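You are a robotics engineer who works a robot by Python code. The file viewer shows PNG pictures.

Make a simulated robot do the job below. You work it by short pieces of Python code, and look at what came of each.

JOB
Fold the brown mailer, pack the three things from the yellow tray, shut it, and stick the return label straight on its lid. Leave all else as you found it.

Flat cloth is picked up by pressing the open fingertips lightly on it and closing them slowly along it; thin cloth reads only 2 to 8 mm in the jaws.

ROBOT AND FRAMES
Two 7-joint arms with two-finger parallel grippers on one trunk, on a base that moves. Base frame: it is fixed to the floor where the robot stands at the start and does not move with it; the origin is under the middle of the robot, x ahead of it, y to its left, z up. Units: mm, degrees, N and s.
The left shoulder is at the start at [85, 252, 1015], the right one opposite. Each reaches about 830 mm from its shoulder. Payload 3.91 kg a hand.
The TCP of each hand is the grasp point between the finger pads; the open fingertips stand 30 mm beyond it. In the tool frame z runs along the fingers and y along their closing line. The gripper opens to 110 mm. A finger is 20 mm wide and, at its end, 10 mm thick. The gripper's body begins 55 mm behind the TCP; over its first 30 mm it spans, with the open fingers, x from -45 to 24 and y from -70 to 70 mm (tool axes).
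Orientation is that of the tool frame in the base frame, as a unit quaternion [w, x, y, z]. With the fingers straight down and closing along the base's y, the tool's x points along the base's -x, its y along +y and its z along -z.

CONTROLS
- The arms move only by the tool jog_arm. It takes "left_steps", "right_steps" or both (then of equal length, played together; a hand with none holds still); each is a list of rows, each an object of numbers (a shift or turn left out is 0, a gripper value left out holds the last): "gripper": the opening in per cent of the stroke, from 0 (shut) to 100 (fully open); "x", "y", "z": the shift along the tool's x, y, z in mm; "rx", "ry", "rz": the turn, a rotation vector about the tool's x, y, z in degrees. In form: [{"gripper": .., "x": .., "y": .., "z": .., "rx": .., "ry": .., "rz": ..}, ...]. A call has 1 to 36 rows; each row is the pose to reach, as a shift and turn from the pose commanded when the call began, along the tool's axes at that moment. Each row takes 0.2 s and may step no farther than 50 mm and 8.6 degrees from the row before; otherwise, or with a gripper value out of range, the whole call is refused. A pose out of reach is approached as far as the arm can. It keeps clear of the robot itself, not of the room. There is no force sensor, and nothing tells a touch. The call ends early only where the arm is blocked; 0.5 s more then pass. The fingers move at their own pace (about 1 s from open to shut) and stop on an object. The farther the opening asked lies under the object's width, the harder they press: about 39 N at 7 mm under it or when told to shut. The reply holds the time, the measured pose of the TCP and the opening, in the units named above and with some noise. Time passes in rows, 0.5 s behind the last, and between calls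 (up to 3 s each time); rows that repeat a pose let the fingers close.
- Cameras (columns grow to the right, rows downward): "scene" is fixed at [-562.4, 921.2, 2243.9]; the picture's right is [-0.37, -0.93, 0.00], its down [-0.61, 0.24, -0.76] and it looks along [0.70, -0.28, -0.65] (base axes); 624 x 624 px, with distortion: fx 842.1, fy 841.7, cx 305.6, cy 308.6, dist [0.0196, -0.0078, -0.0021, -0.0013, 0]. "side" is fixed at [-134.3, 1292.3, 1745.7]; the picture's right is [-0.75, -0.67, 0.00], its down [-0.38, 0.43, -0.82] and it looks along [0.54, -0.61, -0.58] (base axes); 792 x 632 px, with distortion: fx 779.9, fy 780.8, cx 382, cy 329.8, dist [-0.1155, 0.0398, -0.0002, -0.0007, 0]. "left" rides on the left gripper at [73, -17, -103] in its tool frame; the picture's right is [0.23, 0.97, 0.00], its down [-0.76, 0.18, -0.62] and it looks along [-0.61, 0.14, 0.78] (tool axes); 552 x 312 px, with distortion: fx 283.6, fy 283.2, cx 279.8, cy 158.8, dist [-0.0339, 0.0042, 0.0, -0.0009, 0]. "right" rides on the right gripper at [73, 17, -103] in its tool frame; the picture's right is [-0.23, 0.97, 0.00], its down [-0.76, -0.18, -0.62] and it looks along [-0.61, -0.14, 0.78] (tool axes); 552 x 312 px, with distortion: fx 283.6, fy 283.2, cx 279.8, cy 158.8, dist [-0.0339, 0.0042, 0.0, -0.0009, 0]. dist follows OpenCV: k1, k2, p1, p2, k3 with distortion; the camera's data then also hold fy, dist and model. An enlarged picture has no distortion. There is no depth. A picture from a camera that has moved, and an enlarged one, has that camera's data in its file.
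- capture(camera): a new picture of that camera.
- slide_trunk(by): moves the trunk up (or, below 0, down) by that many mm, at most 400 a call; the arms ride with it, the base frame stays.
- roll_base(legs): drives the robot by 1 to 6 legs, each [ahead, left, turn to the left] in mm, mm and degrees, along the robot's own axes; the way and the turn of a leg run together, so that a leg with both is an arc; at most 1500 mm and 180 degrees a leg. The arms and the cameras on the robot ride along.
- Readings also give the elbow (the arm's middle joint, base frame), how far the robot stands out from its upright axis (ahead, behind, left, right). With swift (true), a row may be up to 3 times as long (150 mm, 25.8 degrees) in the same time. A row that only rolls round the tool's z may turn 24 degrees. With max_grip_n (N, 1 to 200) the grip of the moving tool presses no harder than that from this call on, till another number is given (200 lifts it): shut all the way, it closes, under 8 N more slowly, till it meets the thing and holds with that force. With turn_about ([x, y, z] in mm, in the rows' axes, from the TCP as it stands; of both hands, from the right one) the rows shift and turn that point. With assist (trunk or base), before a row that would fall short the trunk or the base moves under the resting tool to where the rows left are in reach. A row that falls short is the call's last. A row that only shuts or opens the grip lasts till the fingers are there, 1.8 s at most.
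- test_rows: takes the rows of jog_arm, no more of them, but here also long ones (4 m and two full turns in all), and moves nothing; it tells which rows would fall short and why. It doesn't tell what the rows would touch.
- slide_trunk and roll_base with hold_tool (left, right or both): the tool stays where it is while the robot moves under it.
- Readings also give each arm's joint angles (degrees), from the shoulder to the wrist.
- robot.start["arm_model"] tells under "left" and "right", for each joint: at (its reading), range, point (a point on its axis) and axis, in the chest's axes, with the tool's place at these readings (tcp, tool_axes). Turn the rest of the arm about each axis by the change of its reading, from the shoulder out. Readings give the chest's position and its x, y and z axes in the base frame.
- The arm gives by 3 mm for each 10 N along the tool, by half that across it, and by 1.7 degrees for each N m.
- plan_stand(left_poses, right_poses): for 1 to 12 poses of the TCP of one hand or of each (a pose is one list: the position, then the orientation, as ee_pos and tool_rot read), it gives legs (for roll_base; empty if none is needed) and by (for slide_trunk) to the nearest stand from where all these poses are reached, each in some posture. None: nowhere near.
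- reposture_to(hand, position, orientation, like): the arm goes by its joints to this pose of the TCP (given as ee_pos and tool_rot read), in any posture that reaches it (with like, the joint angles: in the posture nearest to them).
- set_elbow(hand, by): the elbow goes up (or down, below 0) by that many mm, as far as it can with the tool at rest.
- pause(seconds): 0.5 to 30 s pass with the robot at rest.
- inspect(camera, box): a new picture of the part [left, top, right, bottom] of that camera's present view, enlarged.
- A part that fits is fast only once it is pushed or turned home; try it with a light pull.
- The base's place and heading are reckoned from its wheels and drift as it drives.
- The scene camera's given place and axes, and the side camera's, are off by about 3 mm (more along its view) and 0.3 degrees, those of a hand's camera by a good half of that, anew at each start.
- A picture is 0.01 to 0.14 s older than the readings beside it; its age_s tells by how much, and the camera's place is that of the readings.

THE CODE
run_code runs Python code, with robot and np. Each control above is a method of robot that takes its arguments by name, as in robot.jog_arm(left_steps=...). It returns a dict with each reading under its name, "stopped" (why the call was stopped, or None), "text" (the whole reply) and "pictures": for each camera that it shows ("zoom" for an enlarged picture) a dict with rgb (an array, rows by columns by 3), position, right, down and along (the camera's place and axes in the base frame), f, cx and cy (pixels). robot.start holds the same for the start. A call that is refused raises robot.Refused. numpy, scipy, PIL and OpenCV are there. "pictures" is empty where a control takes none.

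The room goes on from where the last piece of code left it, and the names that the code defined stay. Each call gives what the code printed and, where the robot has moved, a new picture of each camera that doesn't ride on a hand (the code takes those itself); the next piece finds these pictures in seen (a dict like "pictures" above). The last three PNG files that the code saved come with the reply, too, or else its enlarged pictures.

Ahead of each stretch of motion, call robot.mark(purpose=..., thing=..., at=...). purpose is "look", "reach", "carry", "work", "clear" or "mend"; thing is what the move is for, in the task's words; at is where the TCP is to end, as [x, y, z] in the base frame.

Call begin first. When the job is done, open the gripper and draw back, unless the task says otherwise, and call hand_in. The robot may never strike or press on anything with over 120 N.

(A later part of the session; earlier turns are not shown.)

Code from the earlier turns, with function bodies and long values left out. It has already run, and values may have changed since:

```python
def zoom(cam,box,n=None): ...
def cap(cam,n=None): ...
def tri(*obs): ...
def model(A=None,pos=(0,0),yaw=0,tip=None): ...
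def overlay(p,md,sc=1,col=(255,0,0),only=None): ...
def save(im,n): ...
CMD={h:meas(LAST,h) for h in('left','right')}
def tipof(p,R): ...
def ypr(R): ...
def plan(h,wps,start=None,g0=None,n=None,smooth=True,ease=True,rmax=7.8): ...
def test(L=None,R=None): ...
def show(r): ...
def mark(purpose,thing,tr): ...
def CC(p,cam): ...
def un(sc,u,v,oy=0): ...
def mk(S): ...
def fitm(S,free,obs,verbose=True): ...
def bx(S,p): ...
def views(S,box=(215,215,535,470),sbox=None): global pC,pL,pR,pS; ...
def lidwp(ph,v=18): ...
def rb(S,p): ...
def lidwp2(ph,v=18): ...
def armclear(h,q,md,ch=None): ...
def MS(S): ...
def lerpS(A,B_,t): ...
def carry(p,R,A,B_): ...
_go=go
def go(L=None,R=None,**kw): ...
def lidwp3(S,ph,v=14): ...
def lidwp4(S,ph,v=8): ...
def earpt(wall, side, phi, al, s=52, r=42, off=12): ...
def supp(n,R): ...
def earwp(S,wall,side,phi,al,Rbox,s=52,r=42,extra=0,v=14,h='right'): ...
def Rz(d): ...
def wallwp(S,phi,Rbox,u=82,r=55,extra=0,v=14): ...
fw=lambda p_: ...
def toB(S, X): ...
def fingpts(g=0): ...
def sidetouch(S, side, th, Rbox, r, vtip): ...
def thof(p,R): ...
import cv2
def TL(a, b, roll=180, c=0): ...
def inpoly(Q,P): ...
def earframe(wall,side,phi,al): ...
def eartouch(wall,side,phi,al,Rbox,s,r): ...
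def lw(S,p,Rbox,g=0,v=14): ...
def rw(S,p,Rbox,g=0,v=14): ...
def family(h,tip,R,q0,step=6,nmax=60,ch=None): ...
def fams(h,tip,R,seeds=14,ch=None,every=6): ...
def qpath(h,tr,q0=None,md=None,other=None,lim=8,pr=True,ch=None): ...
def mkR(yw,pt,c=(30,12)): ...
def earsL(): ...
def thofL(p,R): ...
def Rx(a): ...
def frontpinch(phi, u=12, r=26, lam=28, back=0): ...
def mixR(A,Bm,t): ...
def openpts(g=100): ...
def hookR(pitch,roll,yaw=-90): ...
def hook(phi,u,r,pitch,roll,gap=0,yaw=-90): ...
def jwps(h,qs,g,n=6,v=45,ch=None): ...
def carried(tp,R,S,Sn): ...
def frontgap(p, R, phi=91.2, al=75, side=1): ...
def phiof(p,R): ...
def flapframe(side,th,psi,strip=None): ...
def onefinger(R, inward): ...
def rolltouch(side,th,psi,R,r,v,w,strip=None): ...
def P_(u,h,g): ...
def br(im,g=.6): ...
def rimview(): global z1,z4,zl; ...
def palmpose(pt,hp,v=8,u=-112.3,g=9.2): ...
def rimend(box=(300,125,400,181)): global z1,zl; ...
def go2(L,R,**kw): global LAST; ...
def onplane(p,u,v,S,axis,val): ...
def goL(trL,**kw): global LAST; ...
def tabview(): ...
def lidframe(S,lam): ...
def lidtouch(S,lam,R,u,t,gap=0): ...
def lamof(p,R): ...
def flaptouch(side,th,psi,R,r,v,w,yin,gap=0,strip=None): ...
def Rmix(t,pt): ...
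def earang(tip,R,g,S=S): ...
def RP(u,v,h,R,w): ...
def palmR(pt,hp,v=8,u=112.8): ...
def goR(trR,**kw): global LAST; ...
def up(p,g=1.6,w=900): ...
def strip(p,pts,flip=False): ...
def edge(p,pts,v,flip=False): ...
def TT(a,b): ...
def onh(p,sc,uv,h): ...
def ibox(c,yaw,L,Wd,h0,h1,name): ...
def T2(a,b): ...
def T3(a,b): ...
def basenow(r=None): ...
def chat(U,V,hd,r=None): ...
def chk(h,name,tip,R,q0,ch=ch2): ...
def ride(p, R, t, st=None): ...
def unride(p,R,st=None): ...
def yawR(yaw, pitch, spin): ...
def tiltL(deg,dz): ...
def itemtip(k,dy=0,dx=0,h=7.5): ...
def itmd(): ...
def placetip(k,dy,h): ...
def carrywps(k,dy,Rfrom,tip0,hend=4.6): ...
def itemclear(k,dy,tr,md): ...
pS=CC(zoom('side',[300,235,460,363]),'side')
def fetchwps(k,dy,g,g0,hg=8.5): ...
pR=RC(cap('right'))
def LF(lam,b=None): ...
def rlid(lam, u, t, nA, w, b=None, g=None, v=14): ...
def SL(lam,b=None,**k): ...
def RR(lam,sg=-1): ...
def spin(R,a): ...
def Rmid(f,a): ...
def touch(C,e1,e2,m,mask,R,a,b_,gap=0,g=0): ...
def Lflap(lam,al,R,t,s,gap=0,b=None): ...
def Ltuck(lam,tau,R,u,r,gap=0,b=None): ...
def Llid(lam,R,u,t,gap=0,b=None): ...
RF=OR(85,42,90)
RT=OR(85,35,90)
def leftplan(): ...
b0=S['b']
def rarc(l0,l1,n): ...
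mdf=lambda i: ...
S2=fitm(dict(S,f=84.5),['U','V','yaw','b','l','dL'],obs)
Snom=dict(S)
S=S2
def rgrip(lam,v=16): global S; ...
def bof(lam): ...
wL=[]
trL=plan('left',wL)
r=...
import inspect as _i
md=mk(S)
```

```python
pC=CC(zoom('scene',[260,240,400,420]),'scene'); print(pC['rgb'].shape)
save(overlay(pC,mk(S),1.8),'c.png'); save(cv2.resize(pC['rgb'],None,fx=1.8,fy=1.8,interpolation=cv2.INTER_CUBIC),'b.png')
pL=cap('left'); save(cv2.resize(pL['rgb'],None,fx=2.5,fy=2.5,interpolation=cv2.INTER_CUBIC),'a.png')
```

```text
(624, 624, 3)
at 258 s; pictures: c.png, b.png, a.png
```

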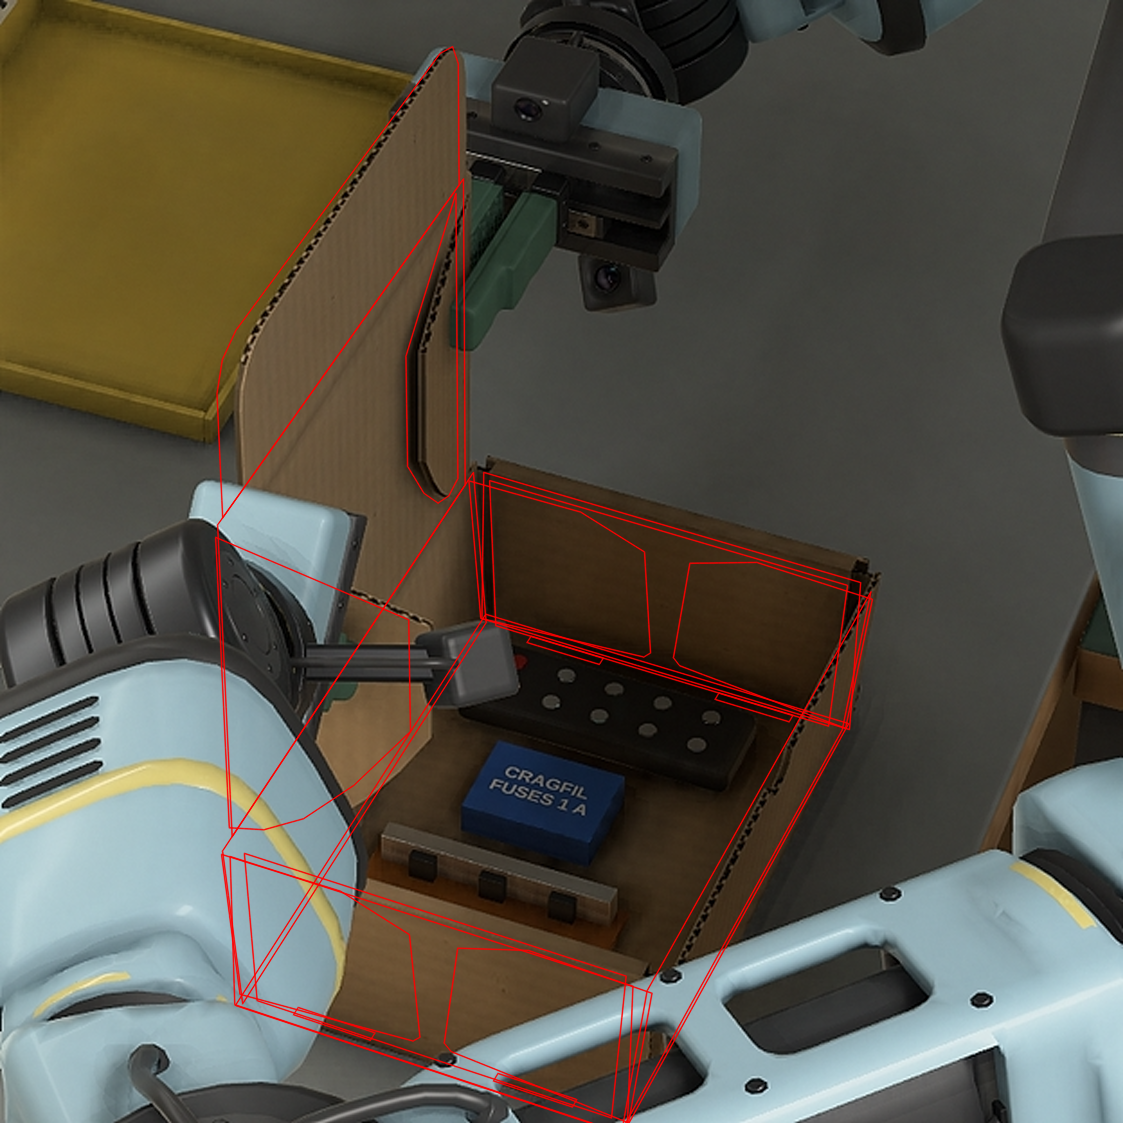

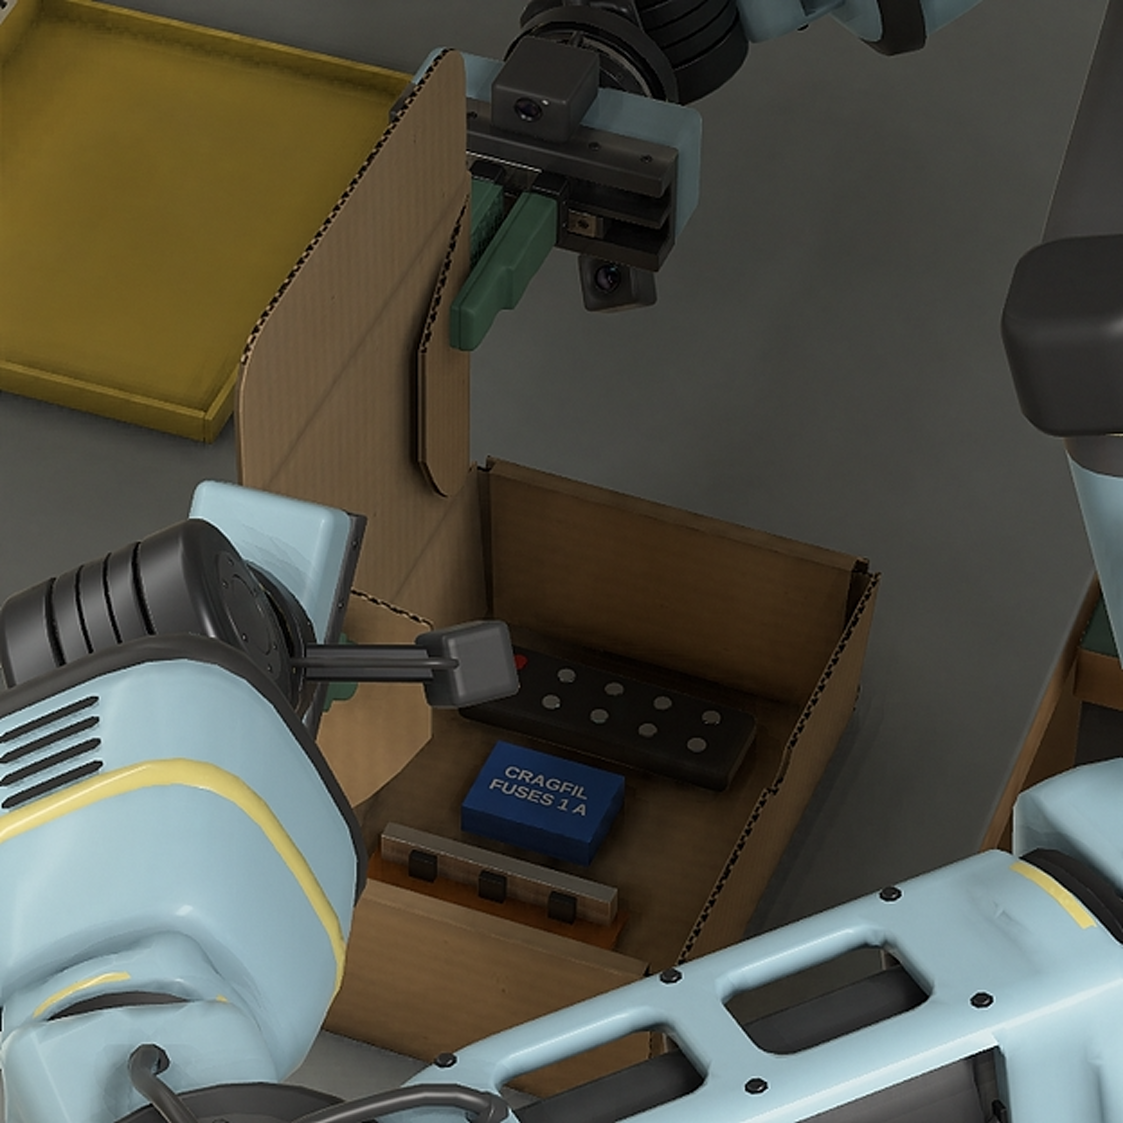

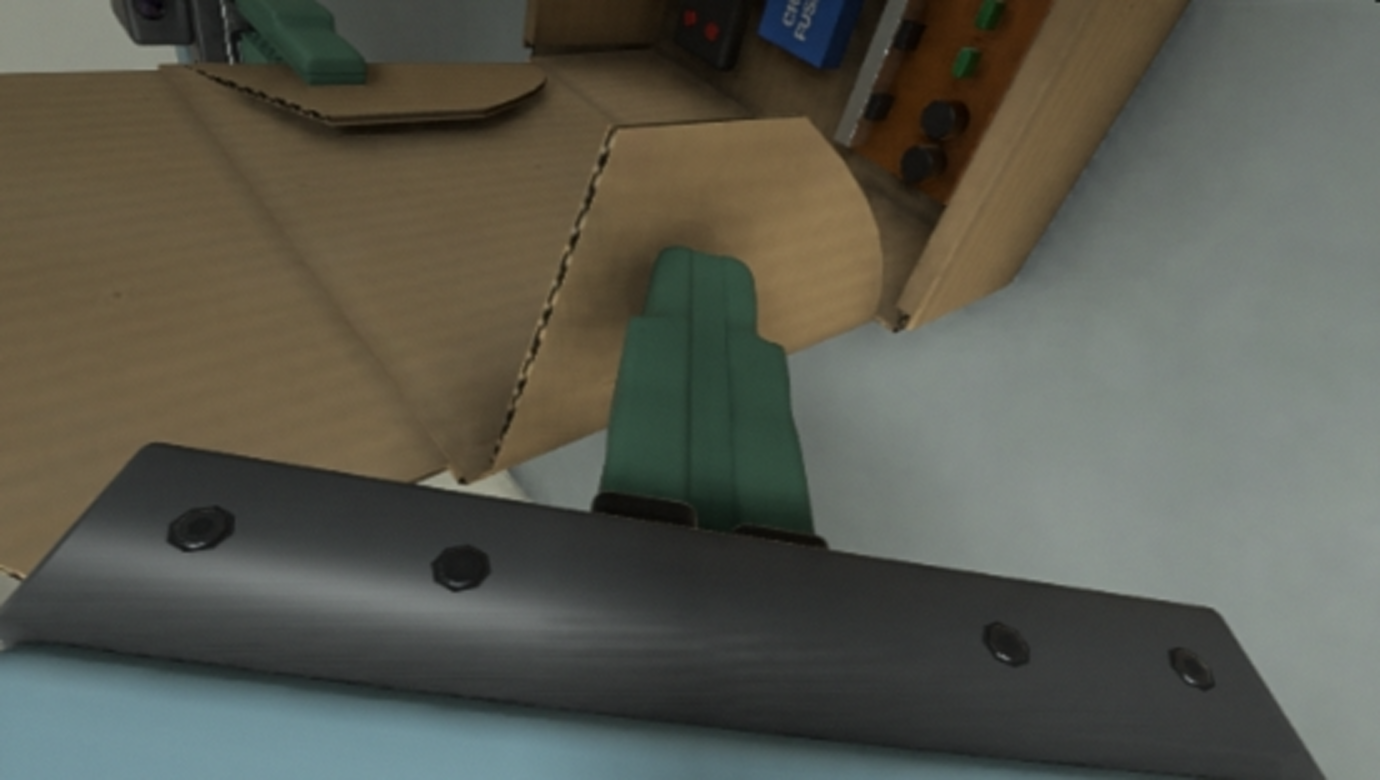

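```python
obs=[(pC,un(1.8,432,625),('dL',5)),(pC,un(1.8,431,738),('dL',4)),(pC,un(1.8,876,575),('f',2)),(pC,un(1.8,477,466),('b',2)),(pC,un(1.8,423,350),('dR',5)),(pC,un(1.8,423,458),('dR',4)),(pC,un(1.8,445,50),('t',4)),
(pL,un(2.5,613,126),('dL',5)),(pL,un(2.5,806,118),('dL',4)),(pL,un(2.5,492,470),('dL',6)),(pL,un(2.5,462,482),('l',3)),(pL,un(2.5,165,67),('l',2)),(pL,un(2.5,897,328),('b',3)),(pL,un(2.5,335,127),('dR',5)),(pL,un(2.5,485,117),('dR',4)),(pL,un(2.5,530,50),('b',2))]
S2=fitm(S,['U','V','yaw','b','l','dL','dR','f'],obs)
S3=fitm(S,['U','V','yaw','b','l','dL','dR','f'],obs[:7])
S4=fitm(S,['U','V','yaw','b','l','dL','dR'],obs[7:])
print(tri(obs[0][:1]+(obs[0][1],),obs[7][:1]+(obs[7][1],)))
print(mk(S)['dL'][5],mk(S2)['dL'][5])
save(overlay(pC,mk(S2),1.8),'c.png'); save(overlay(pL,mk(S2),2.5),'a.png')
```

```text
{'U': 27.3, 'V': 31.9, 'yaw': 0.2, 'tip': 0, 'b': 86.0, 'l': 2.9, 'dR': 172.2, 'dL': 94.9, 'ebR': 90, 'f': 84.8, 'efR': 90, 'oR': 90, 'ebL': 90, 'efL': 90, 'oL': 90, 'iL': 180, 'iR': 180} [2.4 1.3 1.8 1.8 4.4 4.1 1.6 0.8 2.1 4.2 3.9 1.  3.8 1.1 1.2 0.6]
{'U': 30.4, 'V': 38.4, 'yaw': 0.3, 'tip': 0, 'b': 90.6, 'l': -1.3, 'dR': 170.3, 'dL': 94.3, 'ebR': 90, 'f': 80.1, 'efR': 90, 'oR': 90, 'ebL': 90, 'efL': 90, 'oL': 90, 'iL': 180, 'iR': 180} [0.5 0.5 0.  0.3 0.5 1.1 1.3]
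{'U': 23.5, 'V': 36.7, 'yaw': -0.3, 'tip': 0, 'b': 89.4, 'l': -0.4, 'dR': 172.2, 'dL': 96.3, 'ebR': 90, 'f': 84.5, 'efR': 90, 'oR': 90, 'ebL': 90, 'efL': 90, 'oL': 90, 'iL': 180, 'iR': 180} [1.8 0.6 1.1 0.8 0.7 0.8 0.6 1.1 1.7]
Traceback (most recent call last):
  File "code204", line 7, in <module>
    print(tri(obs[0][:1]+(obs[0][1],),obs[7][:1]+(obs[7][1],)))
          ~~~^^^^^^^^^^^^^^^^^^^^^^^^^^^^^^^^^^^^^^^^^^^^^^^^^
  File "code4", line 23, in tri
    for p,u,v in obs:
        ^^^^^
ValueError: not enough values to unpack (expected 3, got 2)
at 258 s; pictures: none, as the robot has not moved
```

```python
S=dict(S,U=24.2,V=35.5,yaw=-0.3,b=87.5,l=1.8,dL=96.3)
print('tip now',toB(S,tipof(*CMD['left'])).round(1), Lflap(0.7,96.3,RF,98,44))
def lamseq(l0,l1,n):
    w=np.ones(n); w[0]=w[-1]=.5; return l0+(l1-l0)*np.cumsum(w)/w.sum()
n=9; ls=lamseq(0,43,n)
trR=rarc(0,43,n)
trL=[lw(S,Lflap(l,np.interp(l,[0,12,43],[97,99,98]),RF,np.interp(l,[0,43],[98,96]),45)[0],RF)[:3] for l in ls]
mdf=lambda i: mk(SL(ls[i],dL=98))
qL=qpath('left',trL,md=mdf,other=trR); qR=qpath('right',trR,md=mdf,other=trL)
test(trL,trR)
```

```text
tip now [[-104.6   40.6  177.3]] (array([-107.47,   34.65,  176.37]), (106, 35))
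0 [-82.  66. 175.] [ 103.   46. -101.  121.  104.  -35.   60.]  [-514.  -88. 1200.] {'fing-dL': 2} {}
1 [-82.  58. 169.] [ 103.   47. -102.  122.  102.  -34.   61.]  [-516.  -90. 1199.] {'fing-dL': 2} {}
2 [-82.  49. 163.] [ 103.   47. -103.  124.   99.  -33.   63.]  [-517.  -92. 1197.] {'fing-dL': 1} {}
3 [-82.  42. 156.] [ 102.   48. -104.  125.   97.  -32.   64.]  [-519.  -95. 1195.] {'fing-dL': 1} {}
4 [-82.  35. 149.] [ 101.   48. -105.  126.   95.  -31.   65.]  [-520.  -96. 1192.] {'fing-dL': 2} {}
5 [-82.  29. 140.] [ 101.   48. -106.  127.   93.  -30.   66.]  [-521.  -98. 1188.] {'fing-dL': 2} {}
6 [-82.  24. 132.] [ 100.   48. -107.  127.   91.  -29.   67.]  [-521.  -99. 1184.] {'fing-dL': 2} {}
7 [-82.  19. 123.] [  99.   48. -108.  127.   88.  -28.   68.]  [-521. -100. 1179.] {'fing-dL': 2} {}
8 [-83.  18. 118.] [  98.   48. -108.  127.   87.  -28.   68.]  [-521. -100. 1177.] {'fing-dL': 2} {}
0 [ 92. 108. 186.] [ 46.  66. -56. 111. -14.  42.  68.]  [ 516. -112. 1089.] {'fing-l': 1, 'fing-dR': 0} {}
1 [ 92.  98. 185.] [ 43.  66. -54. 112. -14.  42.  62.]  [ 519. -119. 1089.] {'fing-l': 1, 'fing-dR': 0} {}
2 [ 92.  88. 183.] [ 41.  67. -52. 114. -15.  41.  56.]  [ 522. -125. 1089.] {'fing-l': 1, 'fing-dR': 0} {}
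3 [ 92.  78. 180.] [ 38.  67. -51. 116. -15.  40.  50.]  [ 524. -132. 1088.] {'fing-l': 2, 'fing-dR': 0} {}
4 [ 92.  68. 176.] [ 35.  68. -49. 117. -15.  40.  43.]  [ 526. -138. 1087.] {'fing-l': 2, 'fing-dR': 0} {}
5 [ 91.  59. 171.] [ 32.  68. -48. 118. -16.  39.  37.]  [ 527. -145. 1085.] {'fing-l': 2, 'fing-dR': 0} {}
6 [ 91.  51. 166.] [ 30.  68. -46. 119. -16.  39.  31.]  [ 528. -151. 1082.] {'fing-l': 2, 'fing-dR': 0} {}
7 [ 91.  42. 160.] [ 27.  67. -45. 119. -17.  39.  25.]  [ 528. -157. 1079.] {'fing-l': 2, 'fing-dR': 0} {}
8 [ 91.  39. 156.] [ 25.  67. -44. 119. -17.  39.  22.]  [ 528. -160. 1077.] {'fing-l': 2, 'fing-dR': 0} {}
every row is in reach
at 258 s; pictures: scene, side
```

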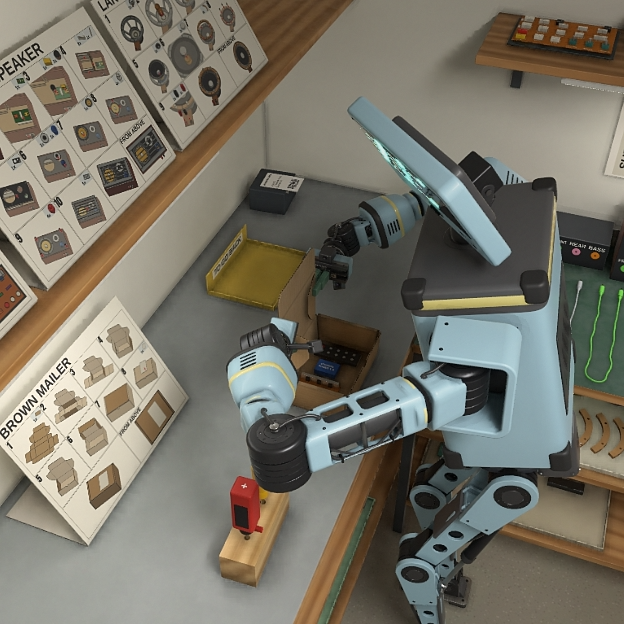

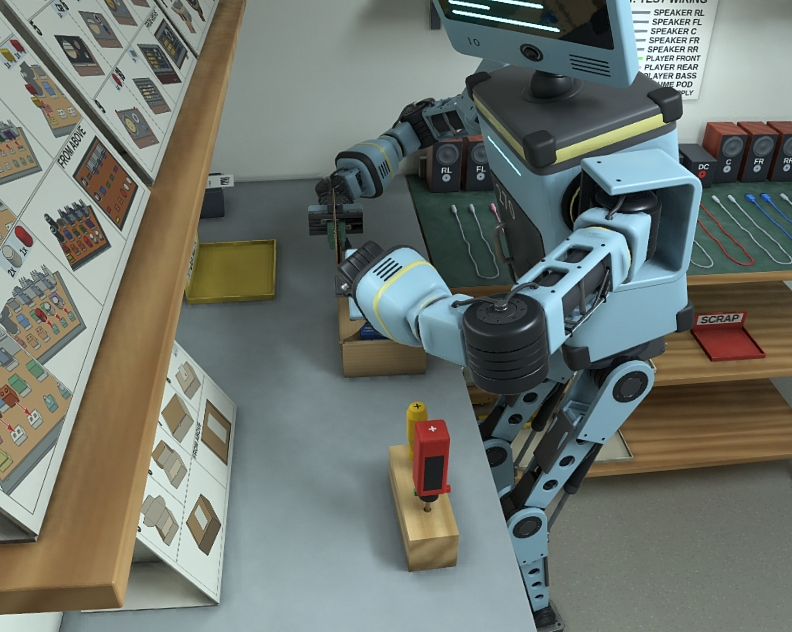

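```python
LO=np.array([3.0,0,0])
trL=[lw(S,Lflap(l,np.interp(l,[0,12,43],[96.5,97.5,97]),RF,np.interp(l,[0,43],[98,97]),np.interp(l,[0,43],[39,41]))[0]+LO,RF)[:3] for l in ls]
print([toB(S,tipof(*t[:2]))[0].round() for t in trL])
mark('work','lid of the brown mailer',trR)
r=go(trL,trR,max_grip_n=20)
S=SL(43,88); views(S,(255,175,495,367),(240,240,420,420))
```

```text
[array([-105.,   36.,  175.]), array([-105.,   27.,  170.]), array([-104.,   18.,  165.]), array([-105.,   11.,  158.]), array([-105.,    3.,  151.]), array([-105.,   -3.,  143.]), array([-105.,   -9.,  135.]), array([-105.,  -14.,  126.]), array([-105.,  -16.,  121.])]
left tip [-81.9  18.9 121.9] ypr [85.8 42.2 90.1] meas-cmd [-1.3 -0.8  0.5] [ 0.   0.2 -0.6] open 0.3 q [ 100.   48. -109.  127.   89.  -28.   67.] elb [-523.  -98. 1181.]
right tip [ 93.1  39.3 152.9] ypr [-88.6   0.7 137. ] meas-cmd [ 2.   0.5 -3. ] [-0.  -0.7 -0.4] open 6.3 q [ 25.  68. -44. 120. -18.  38.  21.] elb [ 526. -164. 1078.]
t 260.1 stopped None chest [ -10. -292. 1224.]
at 260 s; pictures: scene, side, a.png, b.png, c.png
```

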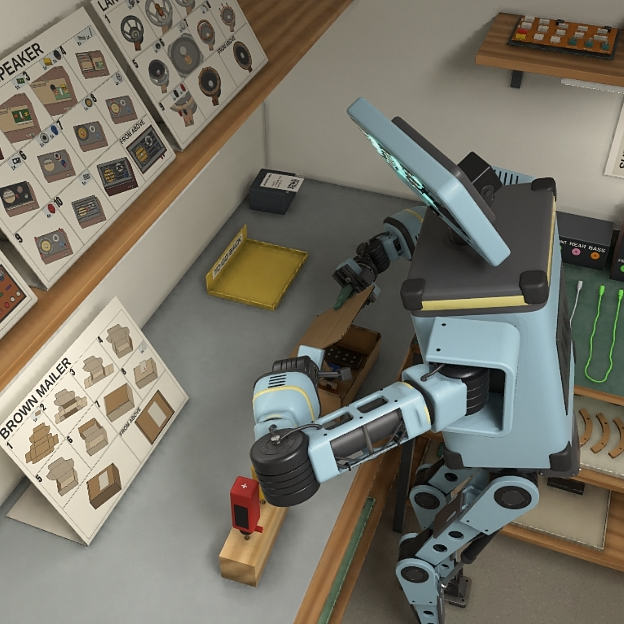

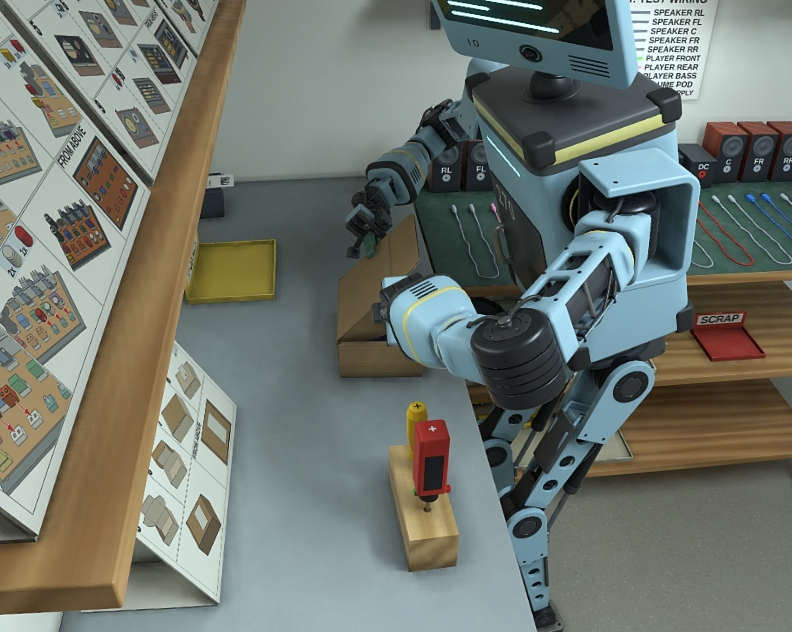

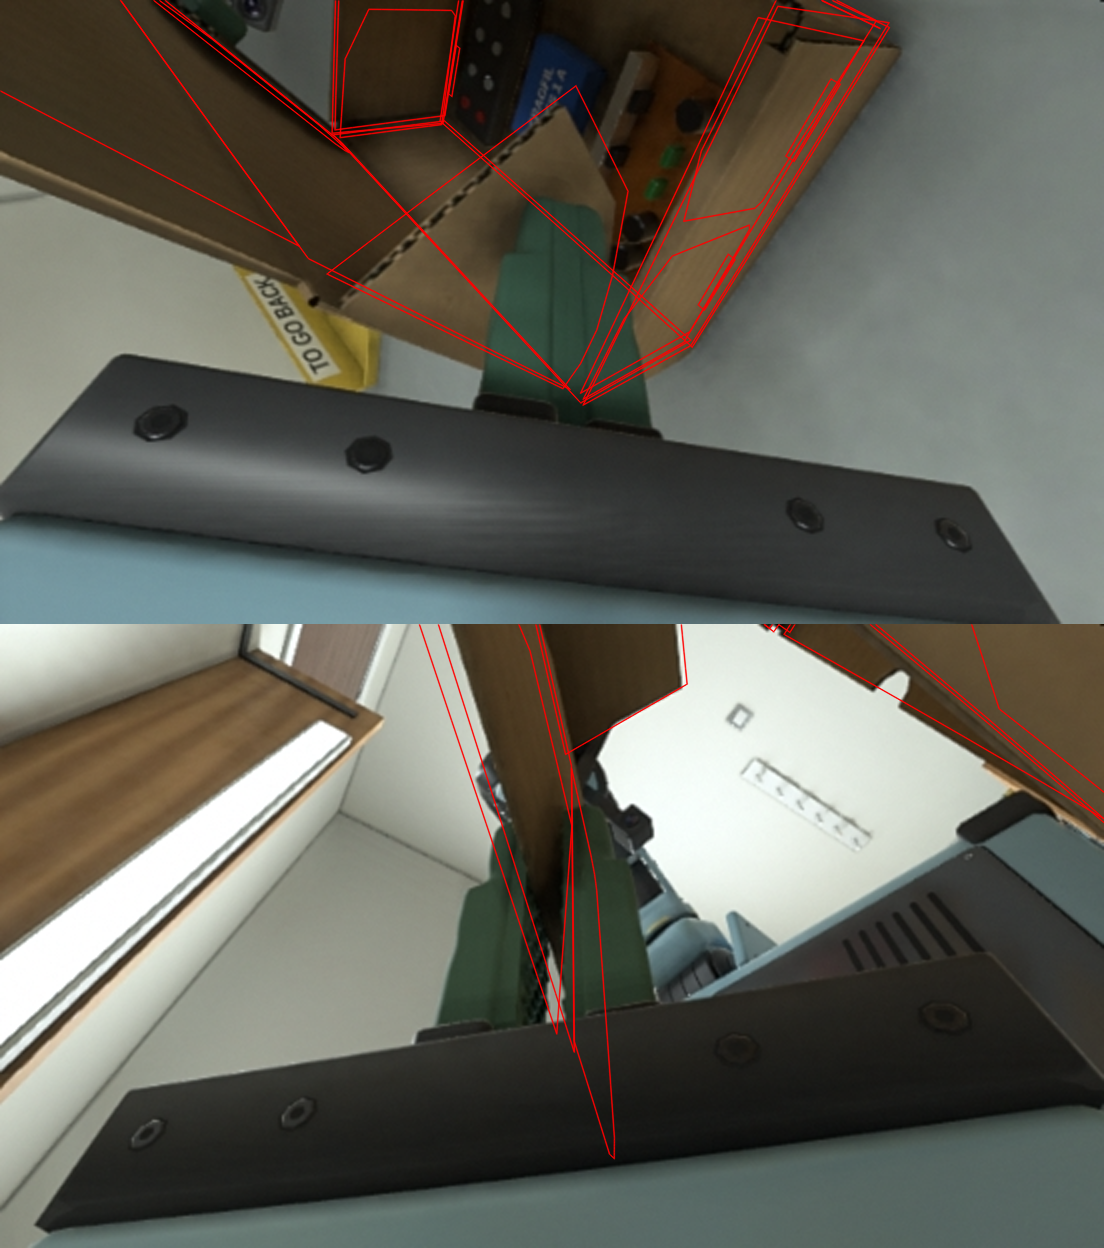

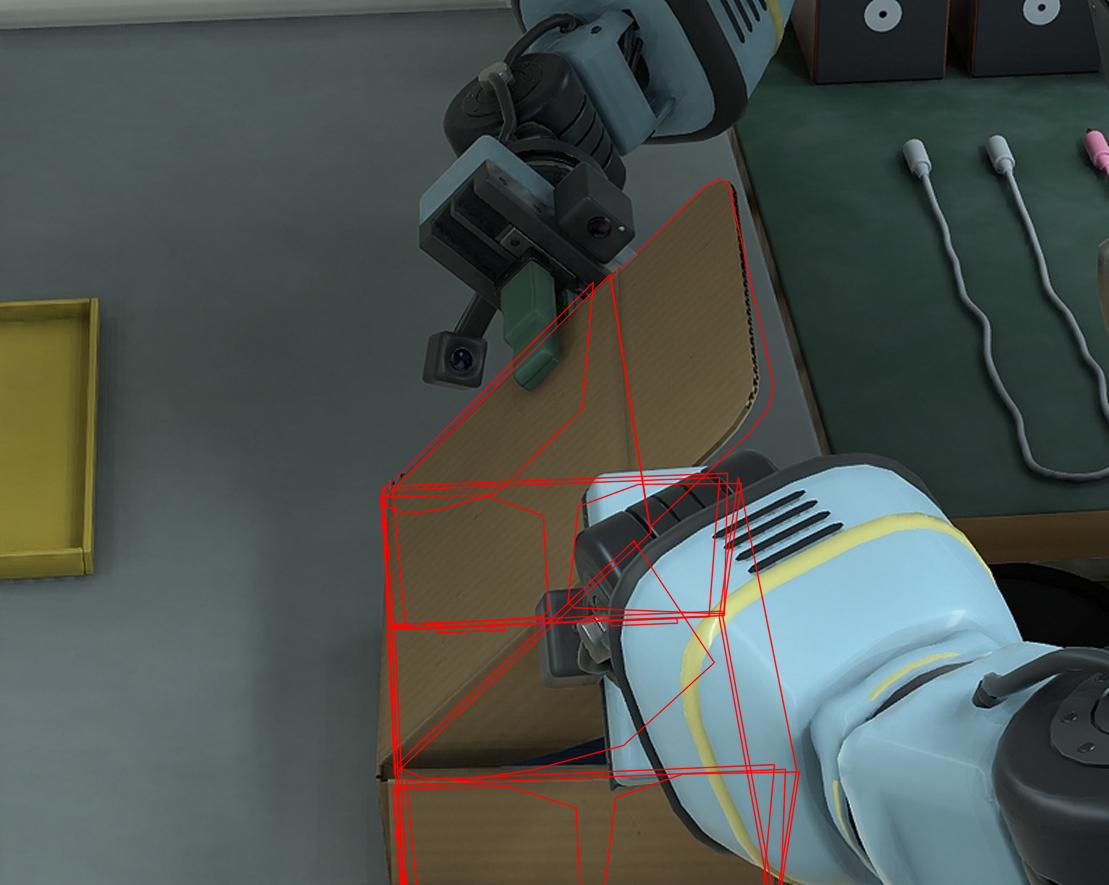

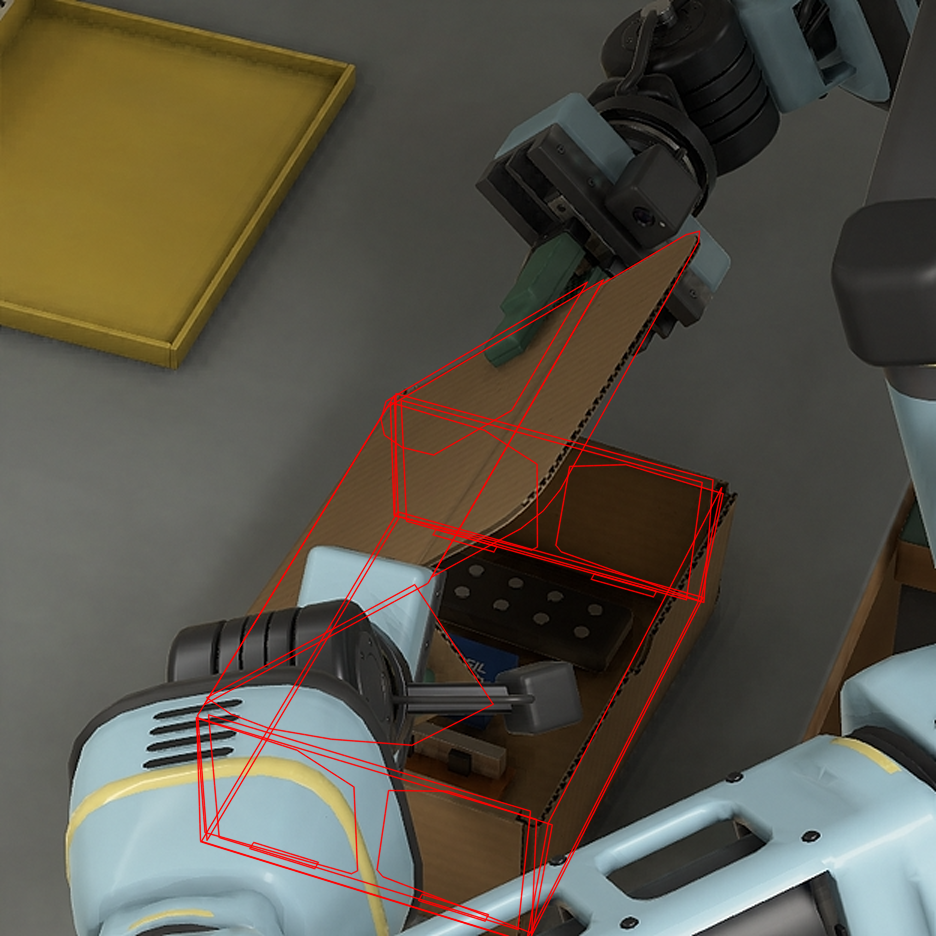

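```python
oL_=[(pL,un(2,565,108),('dL',5)),(pL,un(2,342,305),('dL',6)),(pL,un(2,312,308),('l',3)),(pL,un(2,335,135),('b',2))]
oC_=[(pC,un(1.5,735,495),('f',2)),(pC,un(1.5,697,238),('t',4)),(pC,un(1.5,525,503),('t',5))]
oS_=[(pS,un(1.4,380,775),('b',3)),(pS,un(1.4,735,187),('t',4)),(pS,un(1.4,755,395),('t',5))]
S2=fitm(S,['U','V','yaw','b','l','dL'],oL_+oC_+oS_)
pS2=CC(zoom('side',[320,290,440,385]),'side')
save(np.vstack([overlay(pL,mk(S2),2),overlay(pR,mk(S2),2)]),'a.png'); save(overlay(pS2,mk(S2),1.4),'b.png'); save(overlay(pC,mk(S2),1.5),'c.png')
```

```text
{'U': 22.3, 'V': 32.2, 'yaw': -2.7, 'tip': 0, 'b': 83.4, 'l': 49.6, 'dR': 172, 'dL': 100.2, 'ebR': 90, 'f': 84.5, 'efR': 90, 'oR': 90, 'ebL': 90, 'efL': 90, 'oL': 90, 'iL': 180, 'iR': 180} [1.1 1.9 2.6 3.  1.8 4.6 7.4 3.2 2.1 1.5]
at 260 s; pictures: a.png, b.png, c.png
```

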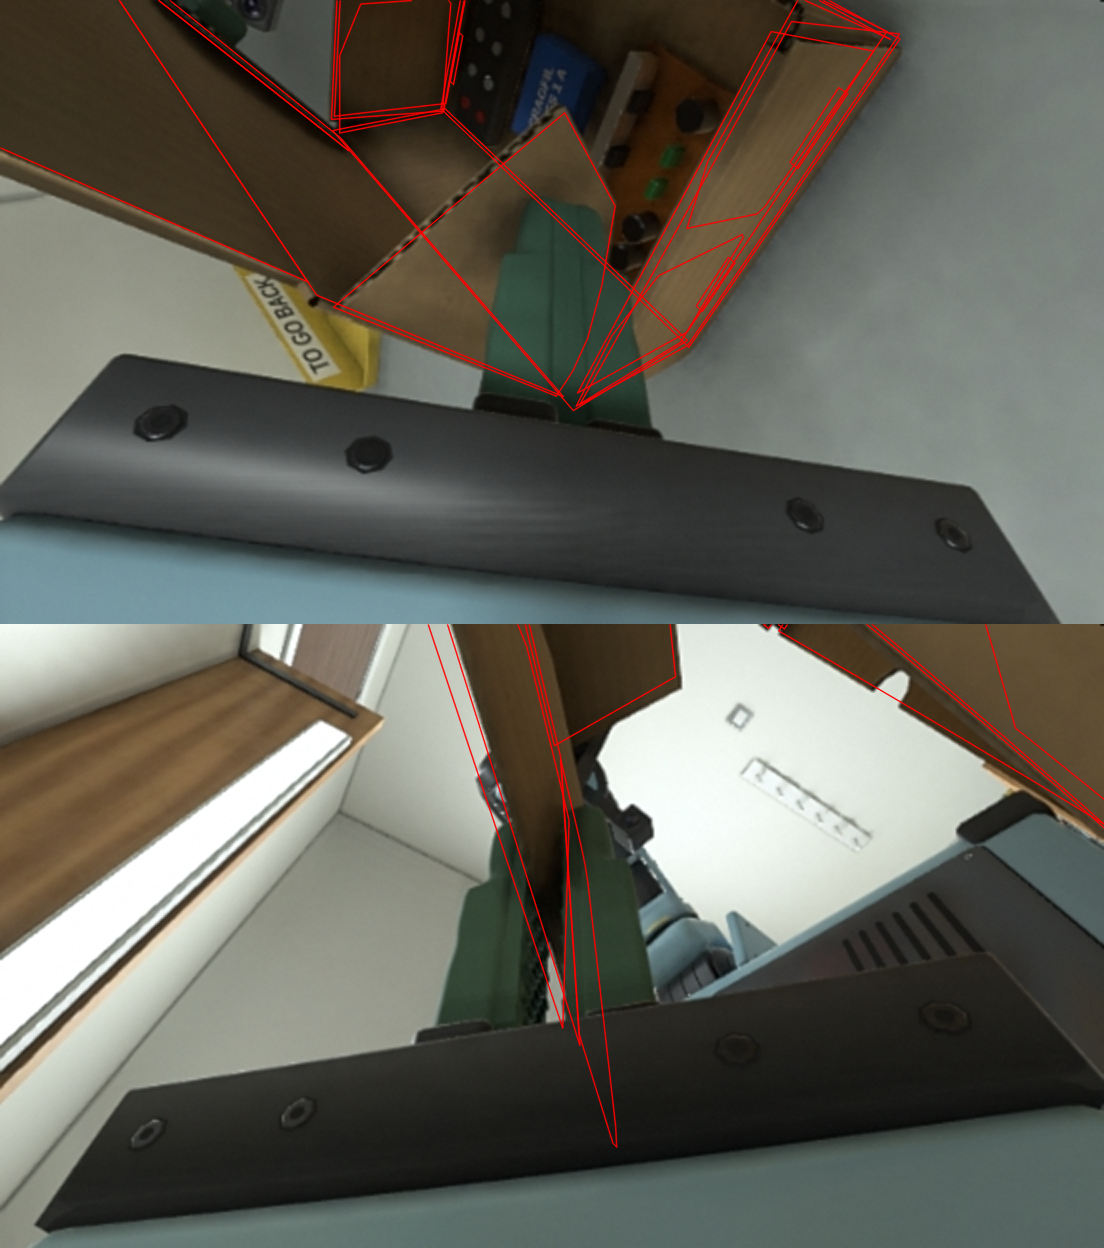

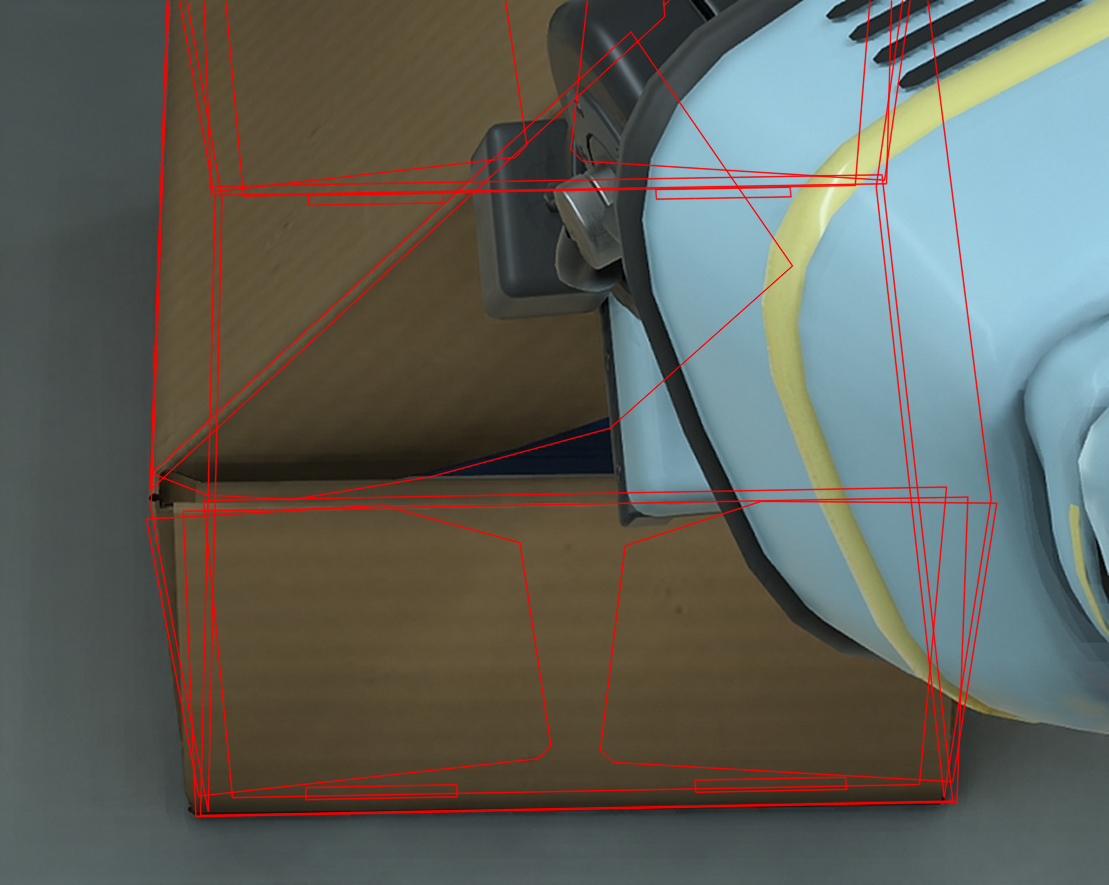

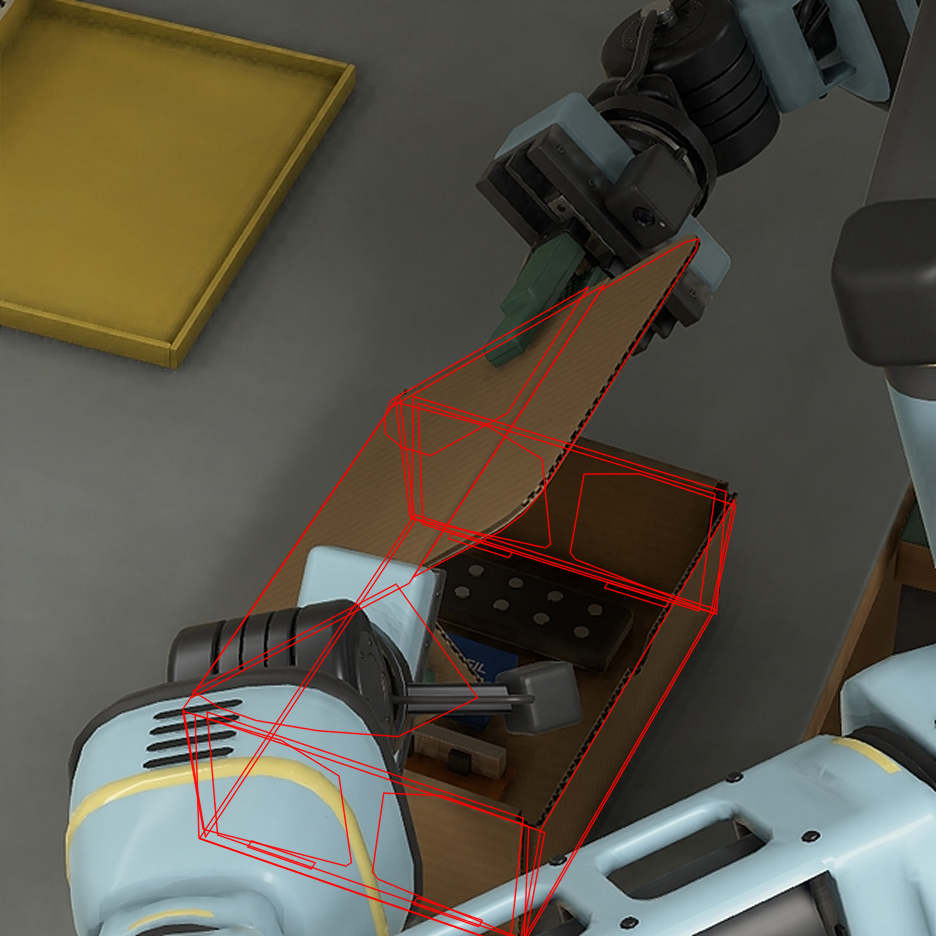

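```python
S=dict(S2,U=22.5,V=32.5,yaw=-2.5,b=84,l=49,dL=90)
print(RT, ypr(RT))
def LT(lam,tau,r,gap=0,u=-48,v=14): 
    p,c=Ltuck(lam,tau,RT,u,r,gap); return lw(S,p,RT,0,v)
keys=[(43,0,44,8),(43,0,44,0),(43,28,44,0),(43,56,43,0),(44,84,42,0),(47,112,40,0)]
for k in keys: print(k,Ltuck(k[0],k[1],RT,-48,k[2],k[3]))
wps=[lw(S,np.array([-128,-16,140.]),RF,0,20),lw(S,np.array([-132,-20,190.]),mixR(RF,RT,.5) if False else RT,0,36),lw(S,np.array([-112,-28,232.]),RT,0,36),LT(43,0,44,12,v=34)]+[LT(*k,v=16) for k in keys[1:]]
trL=plan('left',wps); print(len(trL))
def tau_of(tr,lam):
    # tuck angle at which the fingers touch
    p,R,g=tr; X=toB(S,(fingpts(g)@R.T+tipof(p,R)))
    O,d,n=LF(lam); Y=X-(O+150*d); a=np.degrees(np.arctan2(Y@n,Y@d)); rr=np.hypot(Y@n,Y@d); ok=(np.abs(X[:,0])<101)&(rr<71)
    return max(0,(a+np.degrees(1.5/rr))[ok].max()) if ok.any() else 0
N=len(trL); lamv=np.interp(np.arange(N),[0,N-5,N-1],[43,43,47])
taus=[tau_of(t,l) if i>6 else 0 for i,(t,l) in enumerate(zip(trL,lamv))]; print(np.round(taus))
trR=[rgrip(l)[:3] for l in lamv]
qL=qpath('left',trL,md=lambda i: mk(SL(lamv[i],t=taus[i])),other=trR)
test(trL,trR)
```

```text
[[ 0.09 -0.57  0.82]
 [-1.   -0.05  0.07]
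 [ 0.   -0.82 -0.57]] (np.float64(85.0), np.float64(35.0), np.float64(89.99999999999999))
(43, 0, 44, 8) (array([-48.  , -31.31, 235.28]), (-53, 46))
(43, 0, 44, 0) (array([-48.  , -37.16, 229.83]), (-53, 46))
(43, 28, 44, 0) (array([-48.  , -55.03, 213.55]), (-53, 51))
(43, 56, 43, 0) (array([-48.  , -61.24, 191.44]), (-55, 35))
(44, 84, 42, 0) (array([-48.  , -59.99, 170.6 ]), (-55, 39))
(47, 112, 40, 0) (array([-48.  , -50.52, 147.98]), (-55, 44))
14
[  0.   0.   0.   0.   0.   0.   0.   9.  26.  43.  63.  84. 103. 112.]
0 [-91.  21. 124.] [ 100.   50. -108.  127.   93.  -29.   63.]  [-526. -103. 1183.] {'fing-dL': 2} {}
1 [-105.   22.  138.] [ 101.   53. -107.  127.  100.  -31.   56.]  [-536. -115. 1190.] {} {}
2 [-110.   20.  170.] [ 101.   56. -103.  129.  109.  -32.   49.]  [-547. -133. 1192.] {} {}
3 [-106.   15.  209.] [104.  58. -99. 131. 113. -33.  50.]  [-553. -141. 1203.] {} {}
4 [-87.   9. 233.] [108.  55. -99. 133. 111. -32.  58.]  [-545. -127. 1217.] {} {}
5 [-46.   8. 237.] [ 111.   47. -102.  133.  102.  -28.   71.]  [-517.  -90. 1231.] {} {}
6 [-27.   5. 237.] [ 112.   44. -104.  133.   96.  -26.   78.]  [-502.  -74. 1237.] {} {}
7 [-27.  -8. 225.] [ 112.   44. -106.  136.   90.  -24.   83.]  [-504.  -75. 1235.] {'fing-t': 2} {}
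8 [-28. -20. 215.] [ 111.   44. -107.  138.   84.  -23.   87.]  [-505.  -76. 1230.] {'fing-t': 2} {}
9 [-28. -25. 201.] [ 109.   44. -109.  138.   78.  -22.   90.]  [-505.  -76. 1220.] {'fing-t': 2} {}
10 [-28. -26. 185.] [ 107.   44. -110.  137.   75.  -22.   91.]  [-504.  -75. 1208.] {'fing-t': 2} {}
11 [-28. -25. 169.] [ 104.   44. -110.  136.   73.  -21.   90.]  [-503.  -74. 1198.] {'fing-t': 2} {}
12 [-28. -20. 155.] [ 103.   43. -112.  134.   72.  -20.   88.]  [-500.  -72. 1191.] {'fing-t': 2} {}
13 [-28. -16. 148.] [ 103.   42. -112.  133.   73.  -19.   87.]  [-498.  -70. 1189.] {'fing-t': 2} {}
every row is in reach
at 260 s; pictures: scene, side
```

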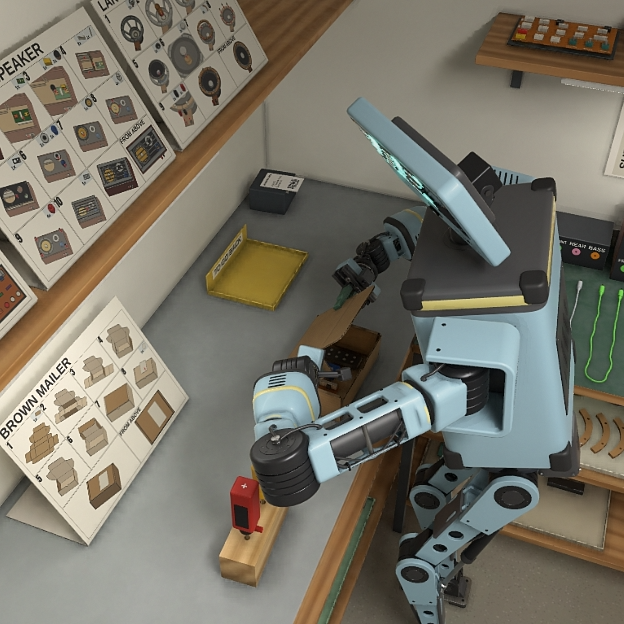

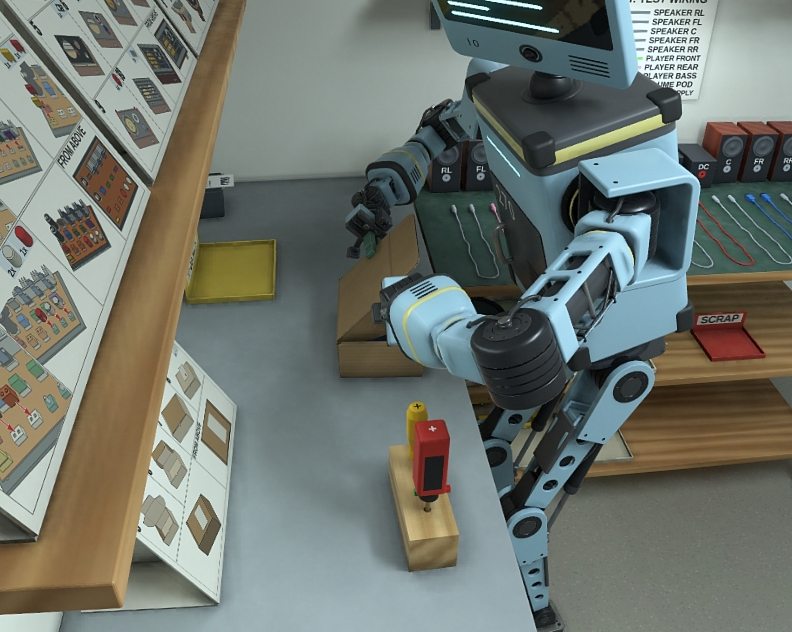

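```python
keys=[(43,0,54,0),(43,28,50,0),(43,56,46,0),(44,84,42,0),(47,112,38,0)]
wps=[lw(S,np.array([-128,-16,140.]),RF,0,20),lw(S,np.array([-132,-22,192.]),RT,0,36),lw(S,np.array([-110,-32,238.]),RT,0,36),LT(43,0,54,11,v=34)]+[LT(*k,v=15) for k in keys]
trL=plan('left',wps); N=len(trL); lamv=np.interp(np.arange(N),[0,N-5,N-1],[43,43,47])
taus=[tau_of(t,l) if i>5 else 0 for i,(t,l) in enumerate(zip(trL,lamv))]; print(np.round(taus))
trR=[rgrip(l)[:3] for l in lamv]
qL=qpath('left',trL,md=lambda i: mk(SL(lamv[i],t=taus[i])),other=trR)
t=test(trL,trR)
if 'every row' in t['text']:
    mark('work','tuck flap of the lid',trL)
    r=go(trL,trR)
    S=SL(47,84,t=112); views(S,(280,220,480,380),(240,240,420,420))
```

```text
[  0.   0.   0.   0.   0.   0.   0.   3.  18.  32.  47.  65.  85. 103. 112.]
0 [-91.  21. 124.] [ 100.   50. -108.  127.   93.  -29.   63.]  [-526. -103. 1183.] {'fing-dL': 2} {}
1 [-105.   22.  137.] [ 101.   52. -107.  127.  100.  -31.   56.]  [-535. -115. 1190.] {} {}
2 [-109.   20.  168.] [ 101.   56. -103.  129.  108.  -32.   50.]  [-547. -132. 1192.] {} {}
3 [-108.   14.  206.] [ 103.   59. -100.  131.  113.  -33.   49.]  [-554. -143. 1202.] {} {}
4 [-91.   6. 237.] [108.  57. -99. 134. 111. -33.  57.]  [-548. -133. 1219.] {} {}
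5 [-57.   2. 243.] [ 111.   50. -101.  135.  104.  -29.   69.]  [-527. -102. 1231.] {} {}
6 [-27.  -1. 245.] [ 113.   44. -103.  135.   96.  -26.   80.]  [-504.  -76. 1242.] {} {}
7 [-27. -11. 235.] [ 113.   44. -105.  137.   91.  -25.   83.]  [-505.  -77. 1240.] {'fing-t': 2} {}
8 [-28. -22. 224.] [ 112.   44. -107.  138.   85.  -24.   88.]  [-506.  -77. 1235.] {'fing-t': 2} {}
9 [-28. -27. 212.] [ 110.   44. -108.  139.   80.  -23.   90.]  [-506.  -77. 1227.] {'fing-t': 2} {}
10 [-28. -29. 197.] [ 108.   44. -109.  139.   76.  -23.   91.]  [-506.  -76. 1216.] {'fing-t': 2} {}
11 [-28. -29. 183.] [ 106.   44. -110.  138.   74.  -22.   91.]  [-505.  -76. 1206.] {'fing-t': 2} {}
12 [-28. -25. 169.] [ 105.   43. -111.  136.   73.  -21.   90.]  [-503.  -74. 1199.] {'fing-t': 2} {}
13 [-28. -19. 156.] [ 104.   43. -112.  134.   73.  -20.   88.]  [-500.  -71. 1193.] {'fing-t': 2} {}
14 [-28. -15. 150.] [ 103.   42. -113.  133.   73.  -19.   87.]  [-498.  -70. 1192.] {'fing-t': 2} {}
every row is in reach
left tip [-28.3 -18.5 151.7] ypr [88.1 34.5 89.9] meas-cmd [-0.9 -3.1  1.6] [-0.  -0.5 -0.5] open 0.3 q [ 103.   43. -112.  133.   77.  -19.   83.] elb [-497.  -72. 1190.]
right tip [ 92.5  32.8 147.7] ypr [-88.6   0.9 132.6] meas-cmd [ 1.5 -0.7 -2.6] [ 0.3 -0.9 -0.4] open 6.4 q [ 23.  68. -43. 120. -19.  38.  17.] elb [ 530. -164. 1076.]
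t 263.5 stopped None chest [ -10. -292. 1224.]
at 264 s; pictures: scene, side, a.png, b.png, c.png
```

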